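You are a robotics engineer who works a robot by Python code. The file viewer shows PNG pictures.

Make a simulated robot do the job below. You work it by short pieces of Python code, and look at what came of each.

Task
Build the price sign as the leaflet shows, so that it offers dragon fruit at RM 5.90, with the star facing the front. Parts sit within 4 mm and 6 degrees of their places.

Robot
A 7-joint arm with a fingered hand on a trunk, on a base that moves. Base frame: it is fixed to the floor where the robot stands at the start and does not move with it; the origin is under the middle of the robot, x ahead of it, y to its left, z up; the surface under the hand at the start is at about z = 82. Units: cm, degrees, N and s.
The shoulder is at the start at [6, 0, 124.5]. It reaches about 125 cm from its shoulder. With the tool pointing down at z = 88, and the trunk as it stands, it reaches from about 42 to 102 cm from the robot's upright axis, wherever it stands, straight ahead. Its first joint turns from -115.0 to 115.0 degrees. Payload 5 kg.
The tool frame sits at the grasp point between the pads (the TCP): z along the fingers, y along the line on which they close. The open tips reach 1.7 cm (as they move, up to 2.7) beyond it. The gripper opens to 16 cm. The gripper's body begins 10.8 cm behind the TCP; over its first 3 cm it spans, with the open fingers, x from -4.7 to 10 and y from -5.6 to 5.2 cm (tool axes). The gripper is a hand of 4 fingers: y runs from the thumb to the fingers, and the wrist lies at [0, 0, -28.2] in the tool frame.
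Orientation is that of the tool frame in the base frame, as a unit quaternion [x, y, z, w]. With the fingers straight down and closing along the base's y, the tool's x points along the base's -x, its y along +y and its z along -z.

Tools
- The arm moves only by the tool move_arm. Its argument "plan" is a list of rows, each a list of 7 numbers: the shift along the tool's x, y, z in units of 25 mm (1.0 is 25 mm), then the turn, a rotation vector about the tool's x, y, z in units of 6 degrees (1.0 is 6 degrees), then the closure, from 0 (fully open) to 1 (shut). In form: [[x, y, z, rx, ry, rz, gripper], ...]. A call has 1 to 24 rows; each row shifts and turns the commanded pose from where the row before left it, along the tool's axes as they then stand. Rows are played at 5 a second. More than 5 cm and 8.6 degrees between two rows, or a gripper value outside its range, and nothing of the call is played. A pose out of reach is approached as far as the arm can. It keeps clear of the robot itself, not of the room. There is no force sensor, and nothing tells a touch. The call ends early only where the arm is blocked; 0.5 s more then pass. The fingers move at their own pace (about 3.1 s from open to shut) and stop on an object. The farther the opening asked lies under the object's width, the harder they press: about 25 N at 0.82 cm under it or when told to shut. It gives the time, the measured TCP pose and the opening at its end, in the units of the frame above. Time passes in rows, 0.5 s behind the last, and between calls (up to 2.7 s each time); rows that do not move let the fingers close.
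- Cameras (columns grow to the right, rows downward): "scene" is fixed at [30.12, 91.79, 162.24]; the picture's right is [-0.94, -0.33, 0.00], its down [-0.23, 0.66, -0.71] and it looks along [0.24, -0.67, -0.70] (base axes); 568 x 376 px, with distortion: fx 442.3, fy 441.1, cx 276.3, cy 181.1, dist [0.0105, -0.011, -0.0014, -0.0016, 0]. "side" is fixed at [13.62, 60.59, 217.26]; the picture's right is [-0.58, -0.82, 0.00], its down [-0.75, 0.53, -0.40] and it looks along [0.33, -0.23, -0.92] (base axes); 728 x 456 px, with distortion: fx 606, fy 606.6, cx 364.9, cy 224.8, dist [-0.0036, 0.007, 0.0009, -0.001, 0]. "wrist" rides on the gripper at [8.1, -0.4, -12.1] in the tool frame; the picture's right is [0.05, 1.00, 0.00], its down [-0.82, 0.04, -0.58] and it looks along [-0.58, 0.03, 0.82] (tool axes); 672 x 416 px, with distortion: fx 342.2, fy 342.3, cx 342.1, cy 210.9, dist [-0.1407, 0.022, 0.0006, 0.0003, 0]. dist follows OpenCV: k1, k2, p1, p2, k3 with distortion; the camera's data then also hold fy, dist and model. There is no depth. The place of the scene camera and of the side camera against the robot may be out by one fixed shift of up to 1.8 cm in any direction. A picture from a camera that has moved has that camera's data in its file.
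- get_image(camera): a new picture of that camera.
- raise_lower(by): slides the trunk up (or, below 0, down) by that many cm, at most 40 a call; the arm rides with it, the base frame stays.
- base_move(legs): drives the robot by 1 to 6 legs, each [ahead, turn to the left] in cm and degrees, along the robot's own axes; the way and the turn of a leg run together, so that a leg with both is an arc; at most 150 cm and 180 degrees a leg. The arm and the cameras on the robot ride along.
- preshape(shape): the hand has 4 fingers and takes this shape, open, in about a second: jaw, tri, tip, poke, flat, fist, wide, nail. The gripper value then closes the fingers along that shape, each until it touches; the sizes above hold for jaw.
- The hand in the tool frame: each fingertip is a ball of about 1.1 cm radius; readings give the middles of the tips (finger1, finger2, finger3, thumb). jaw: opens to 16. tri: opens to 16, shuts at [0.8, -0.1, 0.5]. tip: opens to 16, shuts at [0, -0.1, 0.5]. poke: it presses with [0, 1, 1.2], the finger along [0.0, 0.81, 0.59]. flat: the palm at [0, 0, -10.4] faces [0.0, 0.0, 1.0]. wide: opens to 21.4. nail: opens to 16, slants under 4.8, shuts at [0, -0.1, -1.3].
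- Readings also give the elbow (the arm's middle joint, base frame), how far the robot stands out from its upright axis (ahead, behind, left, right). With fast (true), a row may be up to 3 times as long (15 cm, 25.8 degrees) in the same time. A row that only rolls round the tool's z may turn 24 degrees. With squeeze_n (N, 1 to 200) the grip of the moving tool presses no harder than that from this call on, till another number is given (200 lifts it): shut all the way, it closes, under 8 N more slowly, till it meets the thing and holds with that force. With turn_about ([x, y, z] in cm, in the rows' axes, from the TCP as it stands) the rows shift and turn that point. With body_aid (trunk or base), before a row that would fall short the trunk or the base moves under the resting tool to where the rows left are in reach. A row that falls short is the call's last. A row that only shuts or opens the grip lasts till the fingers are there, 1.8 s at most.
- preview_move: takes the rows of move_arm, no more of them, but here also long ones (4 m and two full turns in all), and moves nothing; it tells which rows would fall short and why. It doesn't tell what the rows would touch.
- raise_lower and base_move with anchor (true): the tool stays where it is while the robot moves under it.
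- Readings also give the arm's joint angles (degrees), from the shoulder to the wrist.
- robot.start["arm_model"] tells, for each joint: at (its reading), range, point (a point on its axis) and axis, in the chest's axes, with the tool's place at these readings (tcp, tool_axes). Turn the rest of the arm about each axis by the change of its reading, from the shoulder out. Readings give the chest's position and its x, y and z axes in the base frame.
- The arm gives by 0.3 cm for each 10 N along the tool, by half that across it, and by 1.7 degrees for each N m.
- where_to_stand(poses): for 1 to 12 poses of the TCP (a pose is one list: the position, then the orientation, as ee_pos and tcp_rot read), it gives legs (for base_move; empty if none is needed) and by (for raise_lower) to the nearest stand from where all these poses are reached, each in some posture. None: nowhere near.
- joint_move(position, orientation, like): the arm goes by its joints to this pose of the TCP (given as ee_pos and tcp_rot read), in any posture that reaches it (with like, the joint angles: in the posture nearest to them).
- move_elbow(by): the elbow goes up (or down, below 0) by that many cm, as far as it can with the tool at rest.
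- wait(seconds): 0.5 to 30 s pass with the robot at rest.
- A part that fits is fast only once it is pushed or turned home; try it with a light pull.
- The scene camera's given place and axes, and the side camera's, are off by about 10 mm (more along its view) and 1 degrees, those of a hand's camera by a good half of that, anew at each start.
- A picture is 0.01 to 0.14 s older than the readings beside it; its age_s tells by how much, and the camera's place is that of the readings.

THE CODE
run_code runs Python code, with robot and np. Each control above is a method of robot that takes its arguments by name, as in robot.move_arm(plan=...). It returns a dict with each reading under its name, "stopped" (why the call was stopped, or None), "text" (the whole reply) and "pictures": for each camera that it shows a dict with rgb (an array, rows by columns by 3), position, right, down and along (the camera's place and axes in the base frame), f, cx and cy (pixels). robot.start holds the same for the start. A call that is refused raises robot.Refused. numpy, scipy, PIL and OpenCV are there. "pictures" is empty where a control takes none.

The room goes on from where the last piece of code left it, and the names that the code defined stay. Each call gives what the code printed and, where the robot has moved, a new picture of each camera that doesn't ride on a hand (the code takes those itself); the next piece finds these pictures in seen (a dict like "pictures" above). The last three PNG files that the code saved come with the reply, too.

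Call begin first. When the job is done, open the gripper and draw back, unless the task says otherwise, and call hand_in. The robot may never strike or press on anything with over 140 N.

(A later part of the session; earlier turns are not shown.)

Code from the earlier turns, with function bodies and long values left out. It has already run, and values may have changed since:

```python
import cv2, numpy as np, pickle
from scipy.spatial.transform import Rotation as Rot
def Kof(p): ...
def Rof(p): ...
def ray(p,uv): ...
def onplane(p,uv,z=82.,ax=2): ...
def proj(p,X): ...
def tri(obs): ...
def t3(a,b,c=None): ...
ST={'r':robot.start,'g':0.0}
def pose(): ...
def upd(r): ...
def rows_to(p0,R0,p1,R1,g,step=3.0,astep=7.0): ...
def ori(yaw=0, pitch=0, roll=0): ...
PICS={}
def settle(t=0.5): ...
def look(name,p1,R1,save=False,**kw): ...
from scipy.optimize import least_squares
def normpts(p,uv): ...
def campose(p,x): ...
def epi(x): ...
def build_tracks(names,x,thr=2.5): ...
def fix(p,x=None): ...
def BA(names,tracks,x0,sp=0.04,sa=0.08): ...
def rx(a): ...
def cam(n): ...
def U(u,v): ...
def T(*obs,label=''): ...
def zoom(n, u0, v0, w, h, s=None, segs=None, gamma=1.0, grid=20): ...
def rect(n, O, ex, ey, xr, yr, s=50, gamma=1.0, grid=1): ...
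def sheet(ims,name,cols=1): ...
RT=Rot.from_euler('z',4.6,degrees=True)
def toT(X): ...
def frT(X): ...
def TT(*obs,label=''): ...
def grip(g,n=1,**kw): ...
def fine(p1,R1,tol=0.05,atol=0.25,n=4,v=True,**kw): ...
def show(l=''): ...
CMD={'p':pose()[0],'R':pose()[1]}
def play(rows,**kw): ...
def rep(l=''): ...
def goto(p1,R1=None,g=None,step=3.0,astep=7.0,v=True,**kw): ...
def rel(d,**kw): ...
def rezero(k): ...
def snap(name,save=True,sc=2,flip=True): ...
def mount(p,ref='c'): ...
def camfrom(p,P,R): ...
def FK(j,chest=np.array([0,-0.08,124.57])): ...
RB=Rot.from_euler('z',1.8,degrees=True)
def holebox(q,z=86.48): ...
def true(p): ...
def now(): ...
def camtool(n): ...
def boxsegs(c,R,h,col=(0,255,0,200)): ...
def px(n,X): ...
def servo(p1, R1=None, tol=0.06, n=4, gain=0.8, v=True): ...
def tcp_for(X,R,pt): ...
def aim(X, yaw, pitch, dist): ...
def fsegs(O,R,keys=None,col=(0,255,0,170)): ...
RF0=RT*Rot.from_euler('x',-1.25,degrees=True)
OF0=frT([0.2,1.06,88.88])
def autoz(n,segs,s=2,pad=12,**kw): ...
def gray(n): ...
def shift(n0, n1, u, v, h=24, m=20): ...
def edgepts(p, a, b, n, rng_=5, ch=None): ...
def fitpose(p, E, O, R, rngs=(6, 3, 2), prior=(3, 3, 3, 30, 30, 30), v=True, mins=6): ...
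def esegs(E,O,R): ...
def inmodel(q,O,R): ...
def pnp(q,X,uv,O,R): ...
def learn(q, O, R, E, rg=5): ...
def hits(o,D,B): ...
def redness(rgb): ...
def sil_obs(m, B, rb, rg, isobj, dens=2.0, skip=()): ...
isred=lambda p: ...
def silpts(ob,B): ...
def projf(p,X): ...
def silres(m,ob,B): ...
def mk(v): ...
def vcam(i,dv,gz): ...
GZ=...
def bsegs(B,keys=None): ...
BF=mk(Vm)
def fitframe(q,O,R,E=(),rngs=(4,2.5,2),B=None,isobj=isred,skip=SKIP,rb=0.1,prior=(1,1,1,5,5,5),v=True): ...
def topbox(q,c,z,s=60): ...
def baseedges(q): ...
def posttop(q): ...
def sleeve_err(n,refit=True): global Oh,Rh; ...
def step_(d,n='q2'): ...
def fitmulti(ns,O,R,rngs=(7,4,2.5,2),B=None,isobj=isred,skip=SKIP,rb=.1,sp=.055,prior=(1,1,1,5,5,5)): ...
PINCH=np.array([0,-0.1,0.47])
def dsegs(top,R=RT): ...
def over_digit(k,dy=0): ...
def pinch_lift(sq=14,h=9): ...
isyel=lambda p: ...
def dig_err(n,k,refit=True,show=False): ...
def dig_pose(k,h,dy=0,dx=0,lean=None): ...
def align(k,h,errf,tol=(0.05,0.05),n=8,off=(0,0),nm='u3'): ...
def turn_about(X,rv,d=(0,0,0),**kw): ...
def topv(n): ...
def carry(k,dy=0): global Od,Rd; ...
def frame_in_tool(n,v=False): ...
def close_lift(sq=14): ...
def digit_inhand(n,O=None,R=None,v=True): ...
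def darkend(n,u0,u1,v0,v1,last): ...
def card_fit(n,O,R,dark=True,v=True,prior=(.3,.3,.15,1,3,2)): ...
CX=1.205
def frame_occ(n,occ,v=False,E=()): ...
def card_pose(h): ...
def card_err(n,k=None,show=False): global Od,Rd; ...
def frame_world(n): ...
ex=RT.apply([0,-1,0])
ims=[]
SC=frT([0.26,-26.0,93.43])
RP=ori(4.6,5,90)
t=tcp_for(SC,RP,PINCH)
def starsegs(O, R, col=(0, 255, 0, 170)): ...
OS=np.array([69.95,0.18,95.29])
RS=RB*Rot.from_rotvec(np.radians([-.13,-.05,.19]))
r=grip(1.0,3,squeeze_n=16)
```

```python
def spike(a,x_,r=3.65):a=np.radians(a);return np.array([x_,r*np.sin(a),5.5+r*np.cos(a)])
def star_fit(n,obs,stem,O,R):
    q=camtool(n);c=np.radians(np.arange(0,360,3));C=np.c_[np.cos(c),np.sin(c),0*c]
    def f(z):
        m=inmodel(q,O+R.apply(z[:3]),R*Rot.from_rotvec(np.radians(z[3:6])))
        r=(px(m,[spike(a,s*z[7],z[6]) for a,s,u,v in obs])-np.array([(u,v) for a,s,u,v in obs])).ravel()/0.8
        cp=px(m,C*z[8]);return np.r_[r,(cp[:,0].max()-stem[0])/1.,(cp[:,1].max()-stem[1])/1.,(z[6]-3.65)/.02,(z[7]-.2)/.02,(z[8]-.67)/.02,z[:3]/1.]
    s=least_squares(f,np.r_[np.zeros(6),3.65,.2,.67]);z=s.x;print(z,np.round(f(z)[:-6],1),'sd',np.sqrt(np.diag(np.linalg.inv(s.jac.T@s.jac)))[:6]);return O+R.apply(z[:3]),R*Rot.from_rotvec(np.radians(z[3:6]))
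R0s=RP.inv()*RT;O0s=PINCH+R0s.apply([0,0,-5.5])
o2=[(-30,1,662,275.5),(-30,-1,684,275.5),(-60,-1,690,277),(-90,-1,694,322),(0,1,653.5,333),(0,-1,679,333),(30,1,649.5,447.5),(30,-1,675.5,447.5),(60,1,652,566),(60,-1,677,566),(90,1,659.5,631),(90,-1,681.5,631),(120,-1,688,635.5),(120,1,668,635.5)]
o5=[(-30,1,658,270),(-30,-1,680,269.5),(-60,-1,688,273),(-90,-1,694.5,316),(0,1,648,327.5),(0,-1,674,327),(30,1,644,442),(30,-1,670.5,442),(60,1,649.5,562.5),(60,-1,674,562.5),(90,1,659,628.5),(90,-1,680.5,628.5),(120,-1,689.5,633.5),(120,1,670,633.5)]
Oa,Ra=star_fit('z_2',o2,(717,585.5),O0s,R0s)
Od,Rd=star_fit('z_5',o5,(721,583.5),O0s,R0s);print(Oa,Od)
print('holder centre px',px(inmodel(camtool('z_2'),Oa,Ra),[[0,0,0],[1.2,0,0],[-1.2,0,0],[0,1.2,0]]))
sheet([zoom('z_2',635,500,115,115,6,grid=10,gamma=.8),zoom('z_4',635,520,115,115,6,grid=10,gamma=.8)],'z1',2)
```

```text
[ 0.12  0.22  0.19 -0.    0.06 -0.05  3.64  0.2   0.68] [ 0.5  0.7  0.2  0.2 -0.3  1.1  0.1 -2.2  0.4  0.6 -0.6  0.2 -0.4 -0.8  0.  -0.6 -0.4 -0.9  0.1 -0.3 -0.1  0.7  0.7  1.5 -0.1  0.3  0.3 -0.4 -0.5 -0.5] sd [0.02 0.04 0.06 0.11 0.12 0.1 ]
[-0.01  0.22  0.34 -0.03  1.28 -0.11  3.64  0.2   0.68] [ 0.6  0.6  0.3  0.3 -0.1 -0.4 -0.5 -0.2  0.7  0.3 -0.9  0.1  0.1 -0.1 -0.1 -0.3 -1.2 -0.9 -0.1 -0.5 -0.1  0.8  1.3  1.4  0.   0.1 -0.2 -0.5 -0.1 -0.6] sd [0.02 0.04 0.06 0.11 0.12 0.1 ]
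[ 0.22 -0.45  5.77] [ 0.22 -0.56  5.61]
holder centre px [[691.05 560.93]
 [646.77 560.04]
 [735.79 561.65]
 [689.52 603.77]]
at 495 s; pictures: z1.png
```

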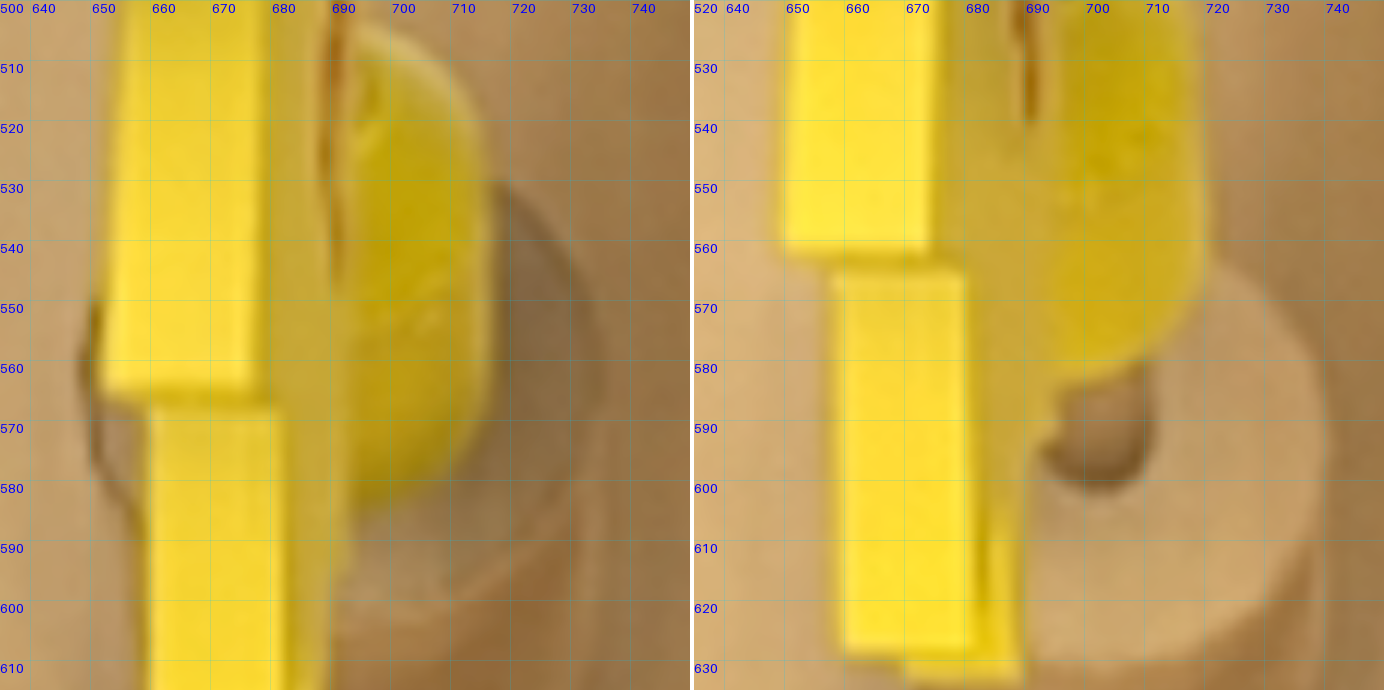

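```python
PEG=np.array([1.2,-11.1,13.15]);CARDB=np.array([((CX-.3,-9.8,7.5),(CX+.3,9.8,13.1))])
def star_pose(h,dx=0,dy=0):
    R=RS*Rd.inv();return tcp_for(OS+RS.apply(PEG+[dx,dy,h]),R,Od),R
t,R=star_pose(4,0,-3.0);print(t)
goto([CMD['p'][0]-2,CMD['p'][1],119],v=False);goto([t[0],t[1],119],R,v=False)
t,R=star_pose(1.5,0,-3.0);goto(t,R,step=1,v=False);settle();snap('A1')
t,R=star_pose(1.5,1.8,-0.3);goto(t,R,step=1,v=False);settle();snap('A2',False)
t,R=star_pose(1.0,0,0);goto(t,R,step=1,v=False);settle();snap('A3')
ims=[]
for n in('A1','A2','A3'):
    Of,Rf=frame_occ(n,CARDB,True);m=inmodel(camtool(n),Of,Rf)
    ims.append(zoom(m,640,490,190,342,2.4,segs=bsegs(BF,(8,11,12,13,3,4,20)),grid=0,gamma=.8))
sheet(ims,'z1',3);print(shift('z_5','A3',660,442,16,8),shift('z_5','A3',662,563,16,8))
```

```text
[ 71.56 -14.05 118.11]
fit [-0.04 -0.11  0.07 -0.12 -0.27  0.36] n 93 0 mad 0.22 sd [0.06 0.02 0.07 0.14 0.08 0.31]
fit [-0.05  0.05  0.08 -0.69  0.22  0.11] n 108 0 mad 0.38 sd [0.04 0.03 0.09 0.23 0.07 0.23]
fit [-0.14 -0.03  0.05 -0.43 -0.07  0.09] n 89 0 mad 0.21 sd [0.06 0.02 0.09 0.23 0.08 0.34]
(array([-2.25, -0.  ]), 0.993377685546875) (array([-1.75, -0.5 ]), 0.8110575079917908)
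at 505 s; pictures: scene, side, A1.png, A3.png, z1.png
```

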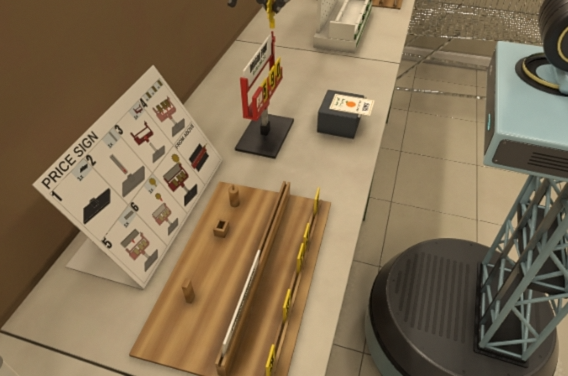

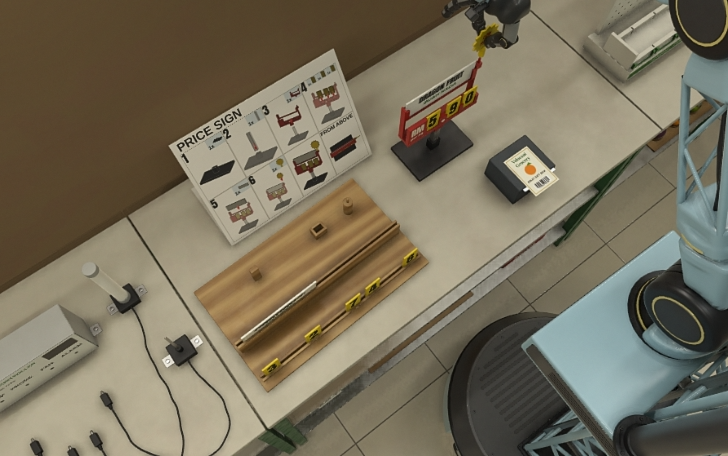

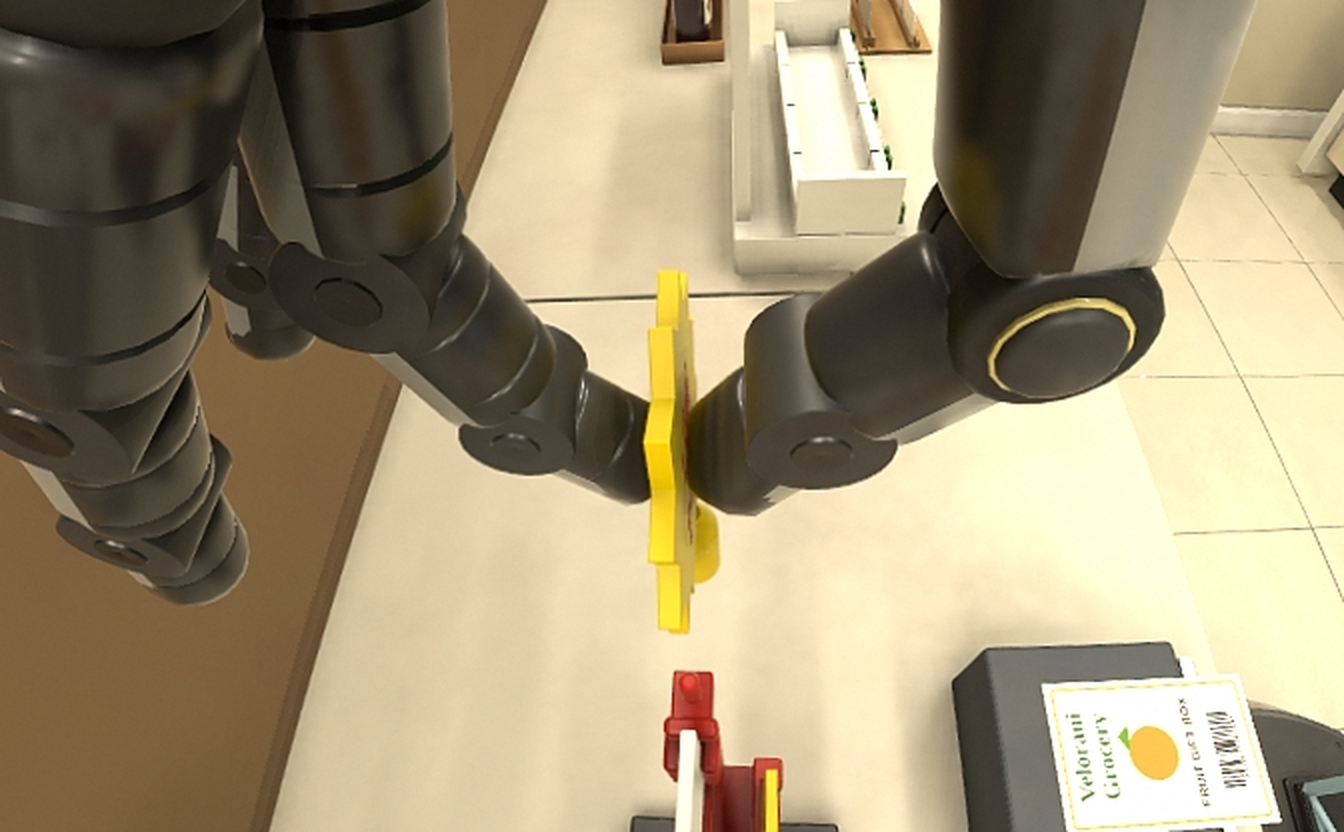

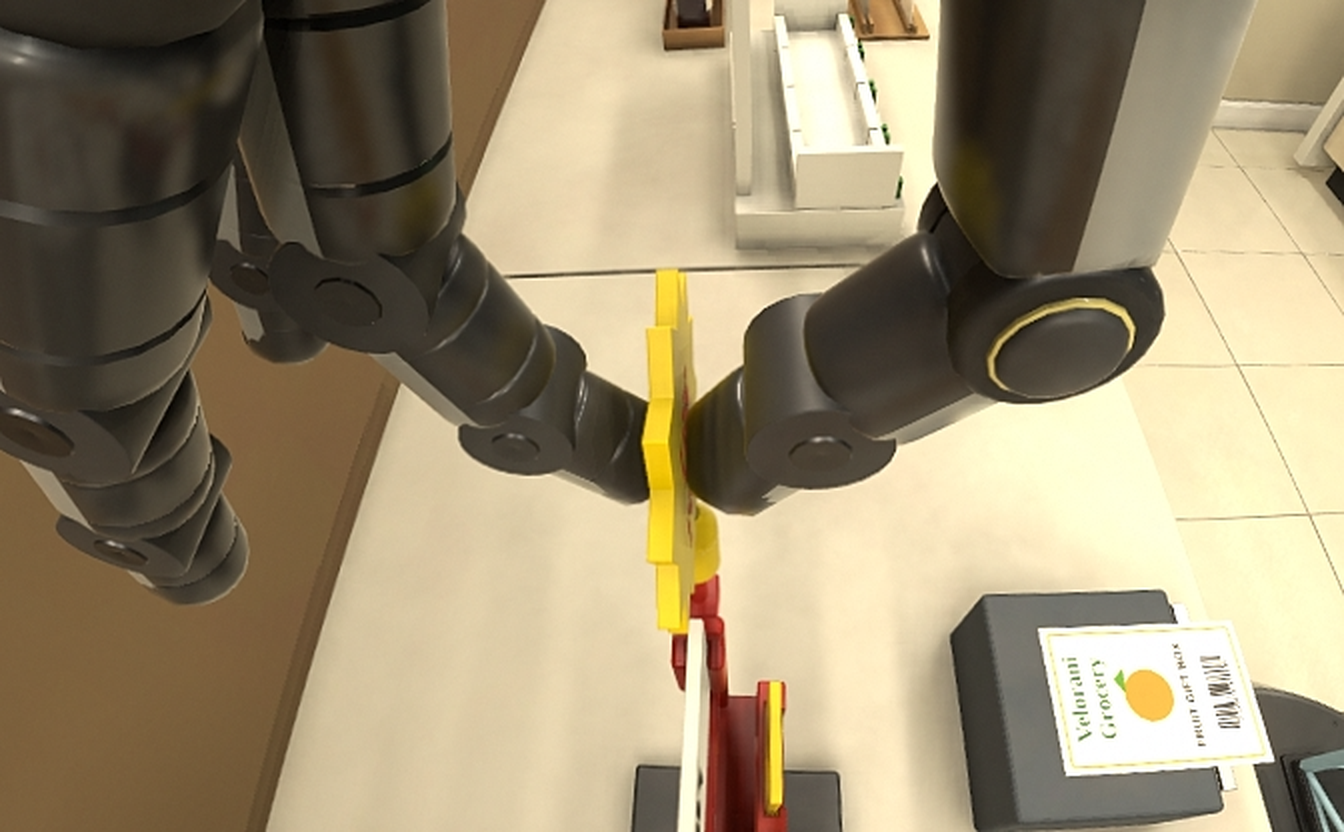

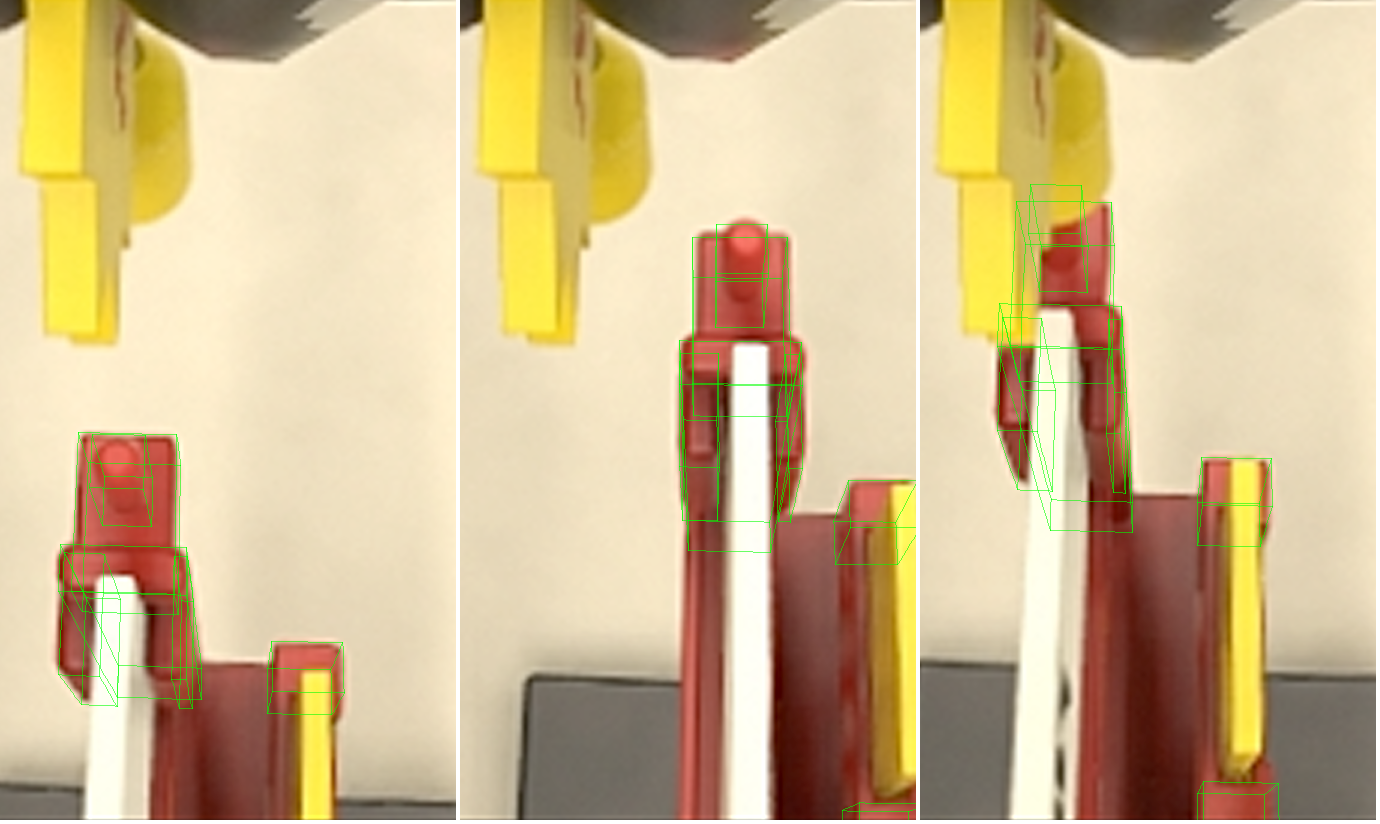

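```python
print(CMD, ST)
print(Od, Rd.as_rotvec(degrees=True), PEG, OS)
```

```text
{'p': array([ 71.46, -11.05, 115.1 ]), 'R': Rotation.from_matrix(array([[-0.04,  0.99,  0.11],
                            [ 1.  ,  0.04,  0.  ],
                            [-0.  ,  0.11, -0.99]]))} {'r': {'stopped': None, 'text': 'time_s: 505.1\nee_pos: [71.38, -11.11, 115.19]\ntcp_rot: [0.694, 0.718, 0.038, 0.039]\ngrip_width: 0.0\nshape: tip\nfingertips: [[3.03, 9.49, 0.53], [0.05, 0.94, 0.59], [-2.96, 9.63, 0.35], [0.03, -1.25, 0.26]]\njoint angles: [-1.6, 24.8, -14.9, 103.9, 10.4, 46.4, -20.6]\nelbow: [30.57, -0.4, 168.05]\ntrunk travel left (down, up): [-60.0, 39.0]\nrobot x, y, heading: [-0.43, -0.14, -0.0]\nstands out: [82.4, 31.0, 35.0, 35.0]\nchest position: [0.0, 0.03, 124.59]\nchest axes: [[1.0, 0.0, -0.0001], [0.0, 1.0, -0.0001], [0.0001, 0.0001, 1.0]]', 'time_s': 505.1, 'ee_pos': [71.38, -11.11, 115.19], 'tcp_rot': [0.694, 0.718, 0.038, 0.039], 'grip_width': 0.0, 'shape': 'tip', 'fingertips': [[3.03, 9.49, 0.53], [0.05, 0.94, 0.59], [-2.96, 9.63, 0.35], [0.03, -1.25, 0.26]], 'joint angles': [-1.6, 24.8, -14.9, 103.9, 10.4, 46.4, -20.6], 'elbow': [30.57, -0.4, 168.05], 'trunk travel left (down, up)': [-60.0, 39.0], 'robot x, y, heading': [-0.43, -0.14, -0.0], 'stands out': [82.4, 31.0, 35.0, 35.0], 'chest position': [0.0, 0.03, 124.59], 'chest axes': [[1.0, 0.0, -0.0001], [0.0, 1.0, -0.0001], [0.0001, 0.0001, 1.0]], 'pictures': {}}, 'g': 1.0}
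[ 0.22 -0.56  5.61] [-123.94 -124.19   -6.85] [  1.2  -11.1   13.15] [69.95  0.18 95.29]
at 505 s; pictures: none, as the robot has not moved
```

```python
def errS(n,k=None):
    Of,Rf=frame_occ(n,CARDB)[:2]
    e=Rf.inv().apply(Od-Of)-PEG
    print(n,'err',np.round(e,3),'rot',np.round((Rf.inv()*Rd).as_rotvec(degrees=True),2),'shift',shift('A3',n,660,442,16,8),'lag',np.round(PICS[n]['tcp']-PICS[n]['cp'],2))
    return e
snap('A4');e=errS('A4')
def pegview(n):
    Of,Rf=frame_occ(n,CARDB)[:2]
    c=np.radians(np.arange(13)*30);C=np.c_[.3*np.cos(c),.3*np.sin(c),0*c]
    S=[]
    for z in (0,-1.6):
        S+=[(Of+Rf.apply(PEG+C[i]+[0,0,z]),Of+Rf.apply(PEG+C[i+1]+[0,0,z]),(0,255,255,160)) for i in range(12)]
    S+=starsegs(Od,Rd)
    q=camtool(n)
    return sheet([zoom(q,600,480,200,200,s=3.5,grid=0),zoom(q,600,480,200,200,s=3.5,segs=S,grid=0)],'pv',2)
pegview('A4')
```

```text
A4 err [-0.03 -0.1   1.03] rot [0.38 0.2  0.02] shift (array([-0., -0.]), 0.994895875453949) lag [-0.08 -0.06  0.09]
at 505 s; pictures: A4.png, pv.png
```

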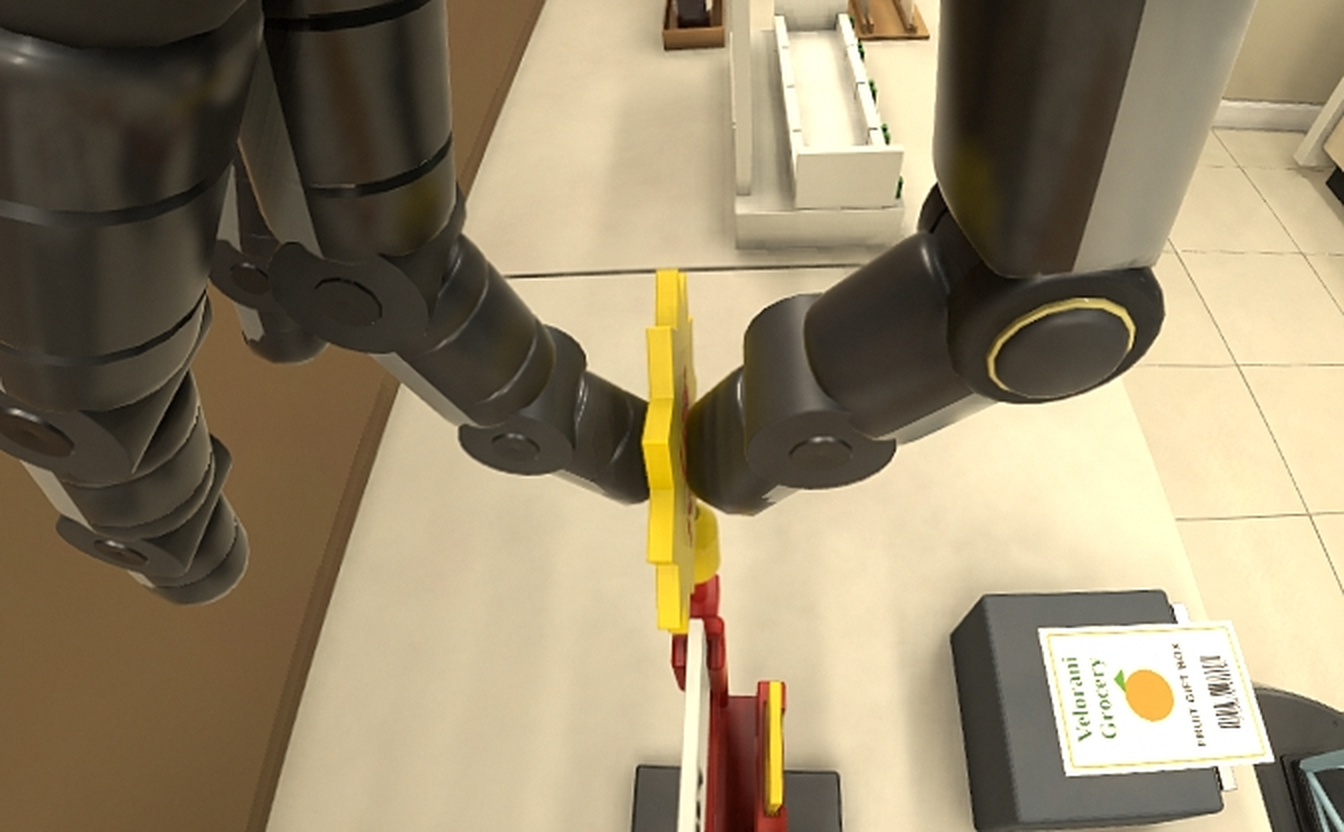

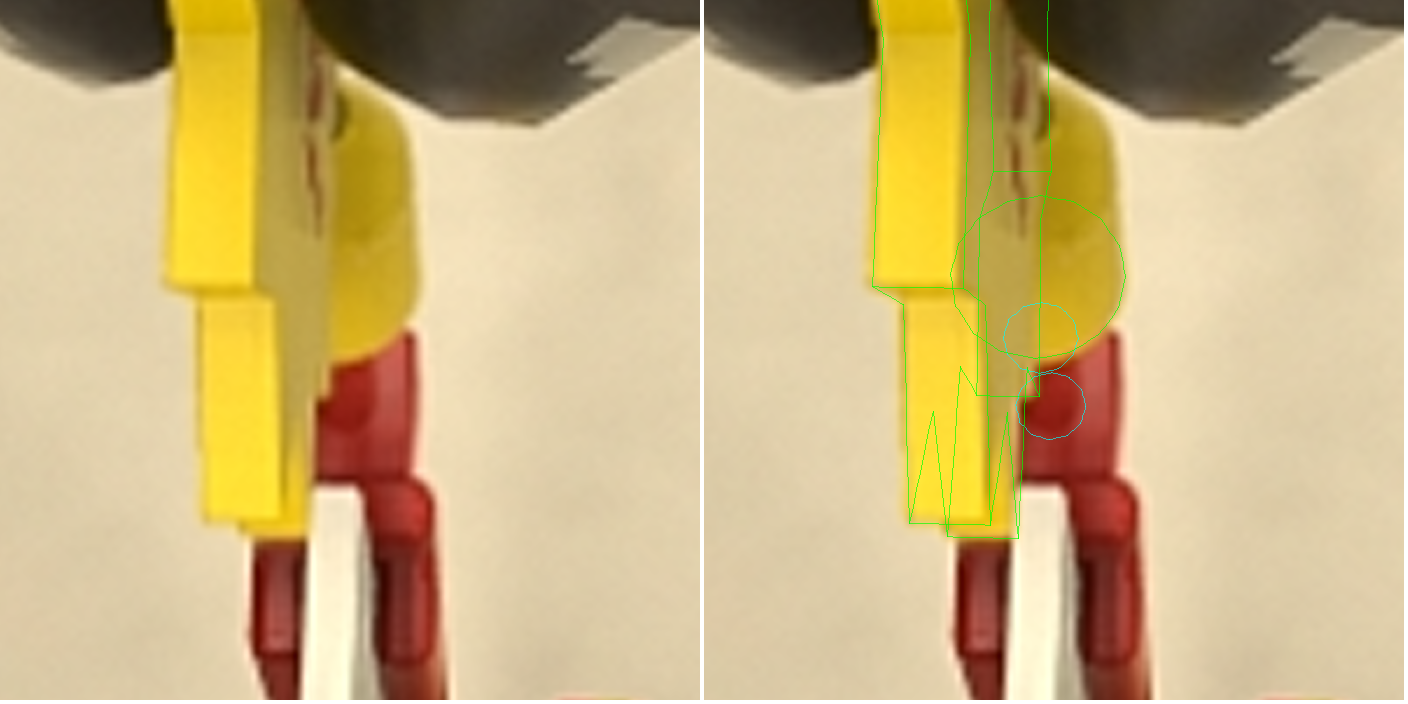

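```python
ok=align(None,0.3,errS,tol=(0.04,0.05),n=6,nm='A5');print(ok);pegview('A5')
```

```text
A5 err [-0.03 -0.1   1.03] rot [0.38 0.2  0.02] shift (array([-0., -0.]), 0.9932664632797241) lag [-0.08 -0.06  0.09]
A5 err [-0.   -0.07  0.26] rot [0.44 0.23 0.04] shift (array([-0., -0.]), 0.9953048825263977) lag [-0.13 -0.16  0.09]
A5 err [ 0.01 -0.08  0.25] rot [0.46 0.24 0.05] shift (array([-0., -0.]), 0.9952837824821472) lag [-0.13 -0.17  0.07]
A5 err [-0.   -0.08  0.27] rot [ 0.41  0.21 -0.  ] shift (array([-0., -0.]), 0.9937053918838501) lag [-0.13 -0.21  0.06]
A5 err [-0.01  0.01  0.36] rot [ 0.41  0.19 -0.03] shift (array([-0., -0.]), 0.9936931729316711) lag [-0.11 -0.12  0.28]
True
at 507 s; pictures: scene, side, pv.png
```

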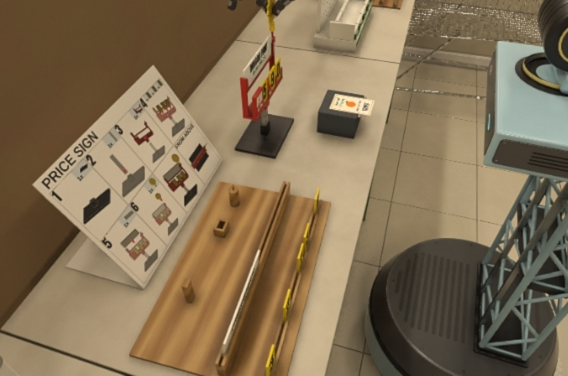

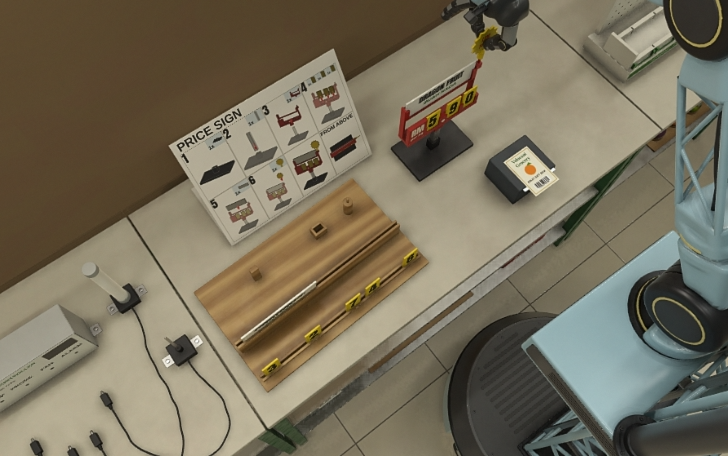

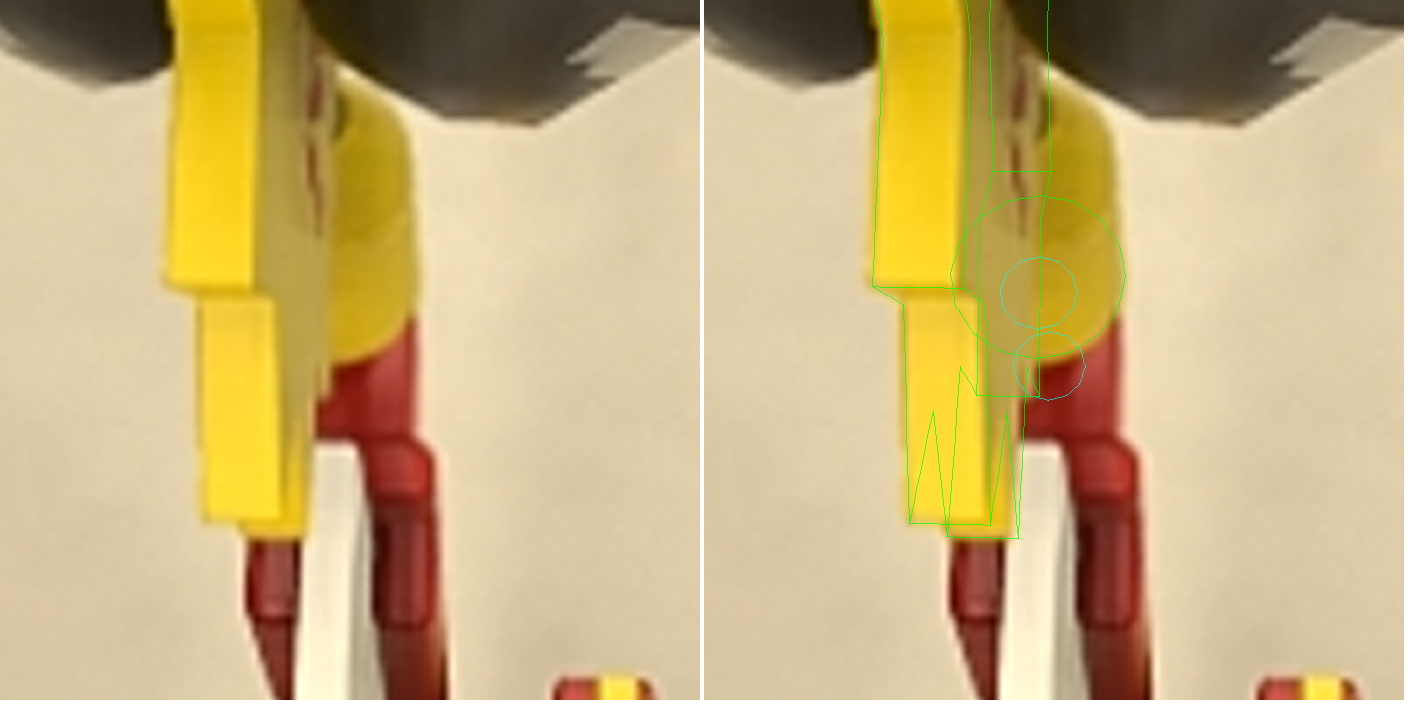

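```python
def dn(d,n):
    rel(RS.apply(d),step=.25,v=False);snap(n,False);return errS(n)
for i in range(4):
    e=dn([-np.clip(e[0],-.05,.05)*0 ,0,-0.2],f'B{i}')
    s=shift('A3',f'B{i}',660,442,16,8)[0]
    if np.abs(s).max()>1.2: print('moved');break
pegview(f'B{i}')
```

```text
B0 err [-0.01  0.04  0.09] rot [ 0.35  0.24 -0.07] shift (array([-0., -0.]), 0.9944242238998413) lag [ 0.   -0.11  0.06]
B1 err [-0.04  0.03 -0.15] rot [0.18 0.21 0.13] shift (array([0.25, 1.  ]), 0.9912329912185669) lag [-0.11 -0.15  0.04]
B2 err [-0.01  0.03 -0.14] rot [0.46 0.19 0.09] shift (array([-0.  ,  1.25]), 0.9928643107414246) lag [-0.08 -0.14  0.33]
moved
at 509 s; pictures: scene, side, pv.png
```

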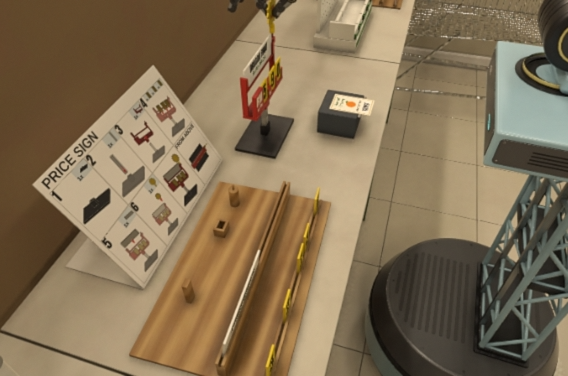

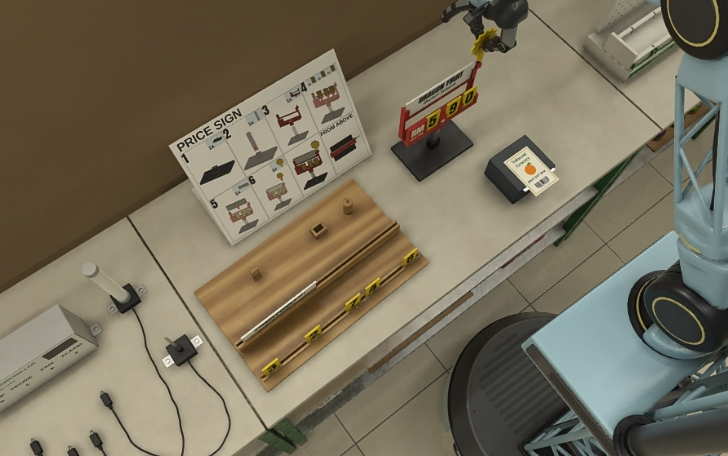

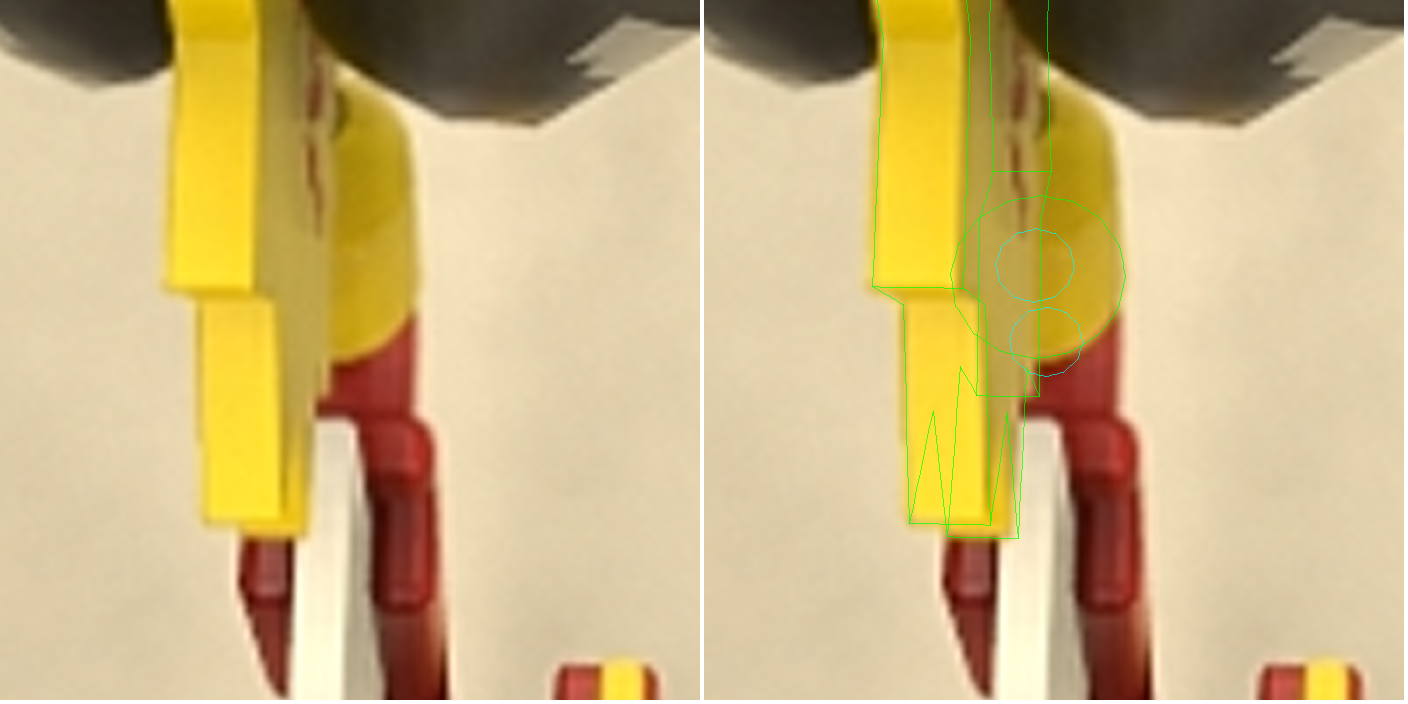

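```python
def shifts(n,ref='A3'):
    print(n,[np.round(shift(ref,n,u,v,h,8)[0],2).tolist() for u,v,h in [(668,280,20),(660,335,16),(660,442,16),(660,562,16),(668,622,16),(708,520,14)]])
for n in ['A5','B0','B1','B2']:shifts(n)
e=dn([0,-0.02,-0.2],'B3');shifts('B3')
pegview('B3')
```

```text
A5 [[-0.25, -5.75], [-0.0, -0.25], [-0.0, -0.0], [-0.0, -0.0], [-1.0, -0.25], [-0.0, -0.0]]
B0 [[-0.25, -8.0], [-0.0, -0.25], [-0.0, -0.0], [-0.0, -0.0], [-1.75, -0.25], [-0.0, -0.0]]
B1 [[-0.0, 5.5], [-0.0, 0.75], [0.25, 1.0], [-0.0, 0.75], [-3.5, -0.5], [-0.0, -0.25]]
B2 [[-0.0, 4.5], [-0.0, 0.75], [-0.0, 1.25], [-0.0, 0.75], [-2.75, -0.5], [-0.0, -0.0]]
B3 err [-0.03 -0.   -0.52] rot [0.43 0.31 0.01] shift (array([-0.  ,  0.25]), 0.9933238625526428) lag [-0.06 -0.09  0.11]
B3 [[-0.0, 2.5], [-0.0, 0.25], [-0.0, 0.25], [-0.0, 0.5], [-4.75, -0.5], [-0.0, -0.0]]
at 510 s; pictures: scene, side, pv.png
```

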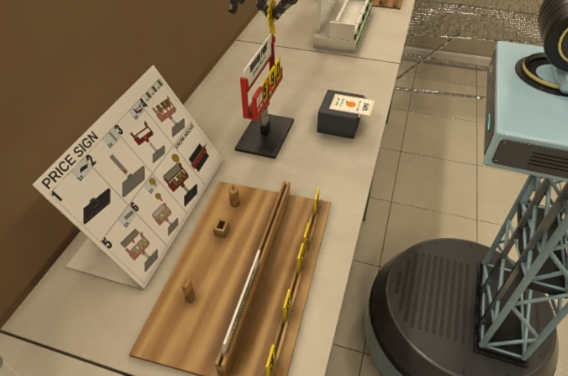

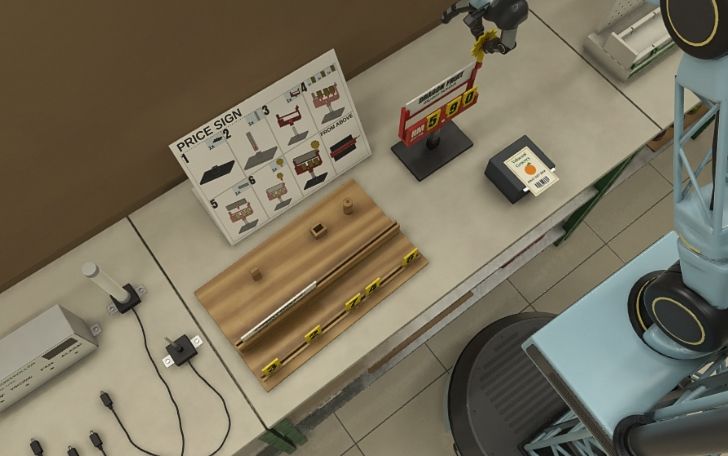

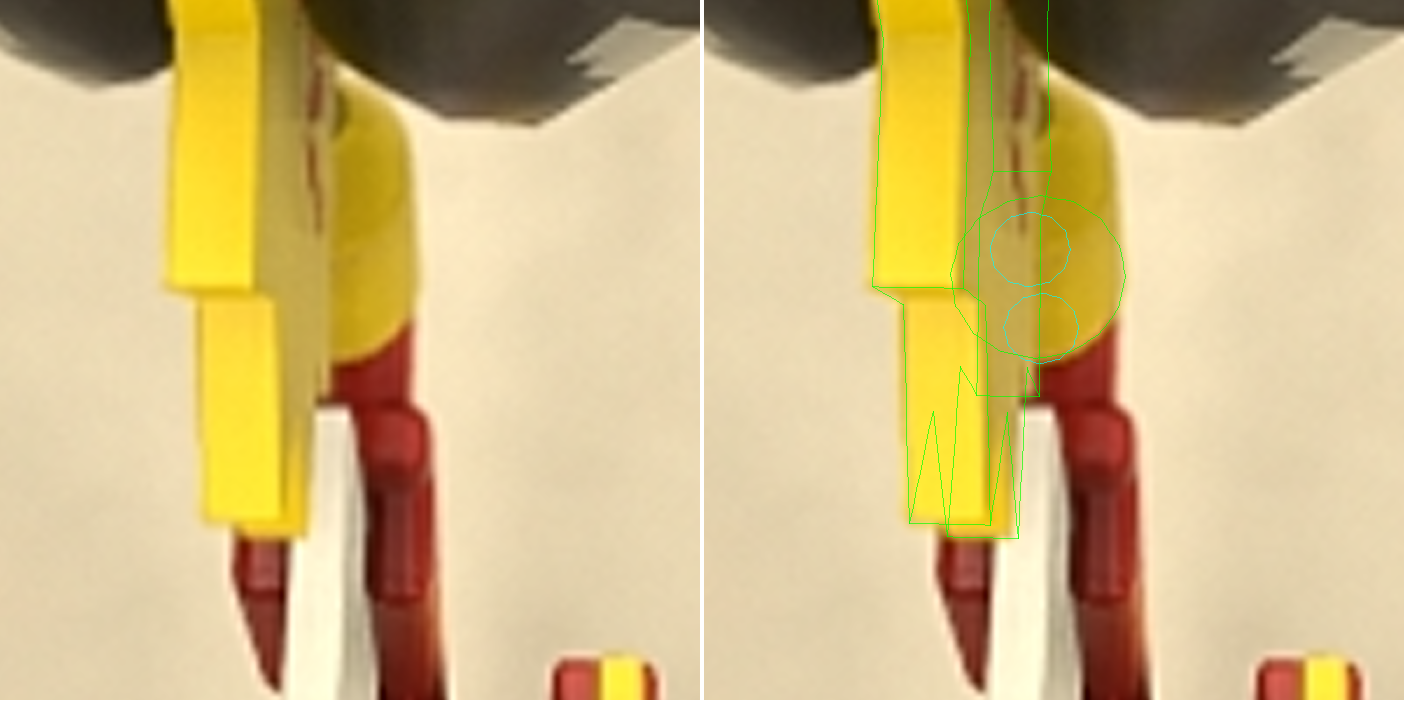

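```python
for i in range(4,10):
    n=f'B{i}'
    e=dn([0,0,-0.2],n)
    s=shift('A3',n,660,442,16,8)[0]
    lag=PICS[n]['tcp'][2]-PICS[n]['cp'][2]
    if np.abs(s).max()>2.5 or lag>0.42 or e[2]<-1.55: print('stop');break
shifts(n);pegview(n)
```

```text
B4 err [-0.02  0.01 -0.62] rot [0.43 0.32 0.09] shift (array([-0.  ,  0.75]), 0.9919798970222473) lag [-0.27 -0.07  0.23]
B5 err [-0.02  0.02 -0.76] rot [0.31 0.29 0.18] shift (array([-0.  ,  0.75]), 0.9933736324310303) lag [-0.16 -0.05  0.33]
B6 err [ 0.01 -0.07 -1.04] rot [ 0.41  0.26 -0.  ] shift (array([-0.  ,  0.25]), 0.9951145648956299) lag [-0.04 -0.25  0.2 ]
B7 err [-0.03  0.02 -1.3 ] rot [0.4  0.53 0.21] shift (array([-0.  ,  0.75]), 0.9909224510192871) lag [-0.13 -0.05  0.14]
B8 err [-0.02  0.02 -1.42] rot [0.39 0.31 0.21] shift (array([-0.,  1.]), 0.9916145205497742) lag [-0.12 -0.09  0.11]
B9 err [-0.03  0.04 -1.5 ] rot [0.18 0.14 0.06] shift (array([-0.  ,  2.25]), 0.9923855066299438) lag [-0.12 -0.17  0.33]
B9 [[-0.25, 1.0], [-0.25, 1.5], [-0.0, 2.25], [-0.0, 1.5], [-7.25, -0.5], [-0.25, -0.25]]
at 513 s; pictures: scene, side, pv.png
```

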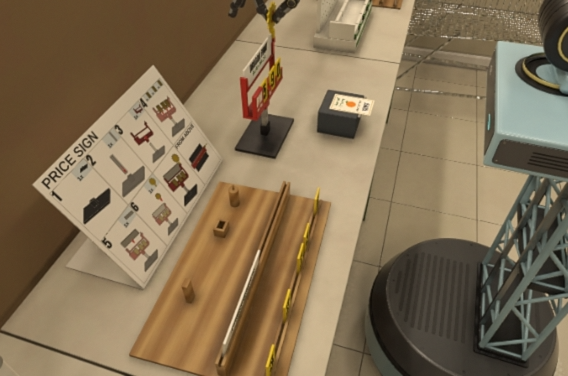

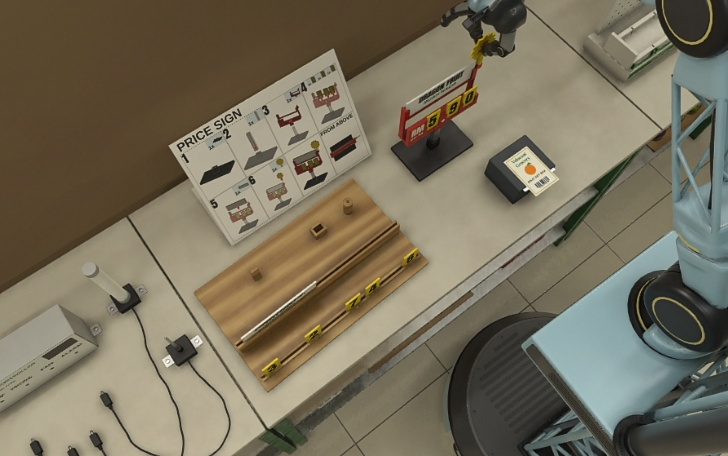

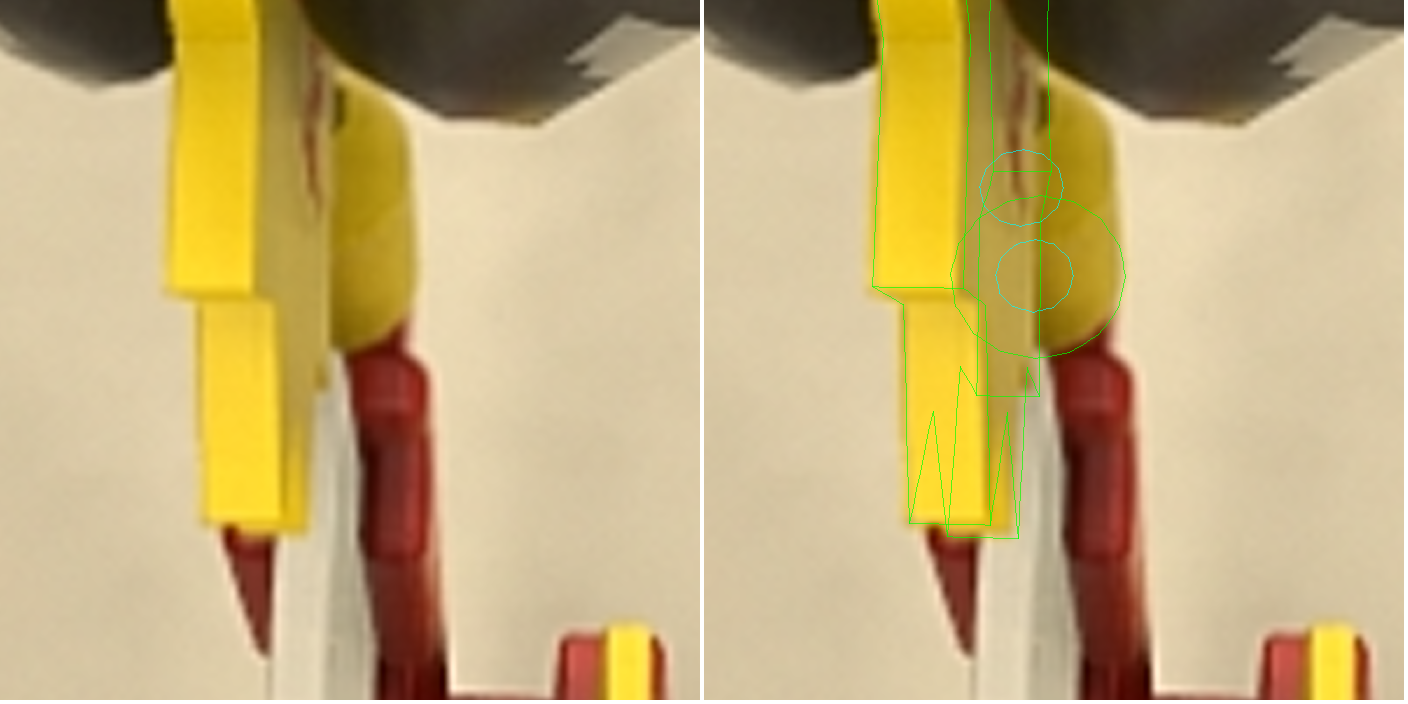

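```python
for i in range(10,12):
    n=f'B{i}'
    e=dn([0,-0.025,-0.15],n);shifts(n)
    lag=PICS[n]['tcp'][2]-PICS[n]['cp'][2]
    if lag>0.42:break
pegview(n)
```

```text
B10 err [-0.04 -0.02 -1.51] rot [ 0.08  0.04 -0.04] shift (array([-0.5, -2. ]), 0.9862068295478821) lag [-0.18 -0.16  0.35]
B10 [[-0.75, -1.0], [-1.0, -2.0], [-0.5, -2.0], [-0.5, -1.5], [-8.0, -1.5], [-0.75, -0.5]]
B11 err [-0.04 -0.1  -1.57] rot [-0.07 -0.02  0.05] shift (array([-1.5, -5.5]), 0.9824123382568359) lag [-0.07 -0.38  0.42]
B11 [[-1.5, -2.5], [-1.75, -4.75], [-1.5, -5.5], [-1.75, -4.0], [-8.0, -2.25], [-1.25, -0.5]]
at 514 s; pictures: scene, side, pv.png
```

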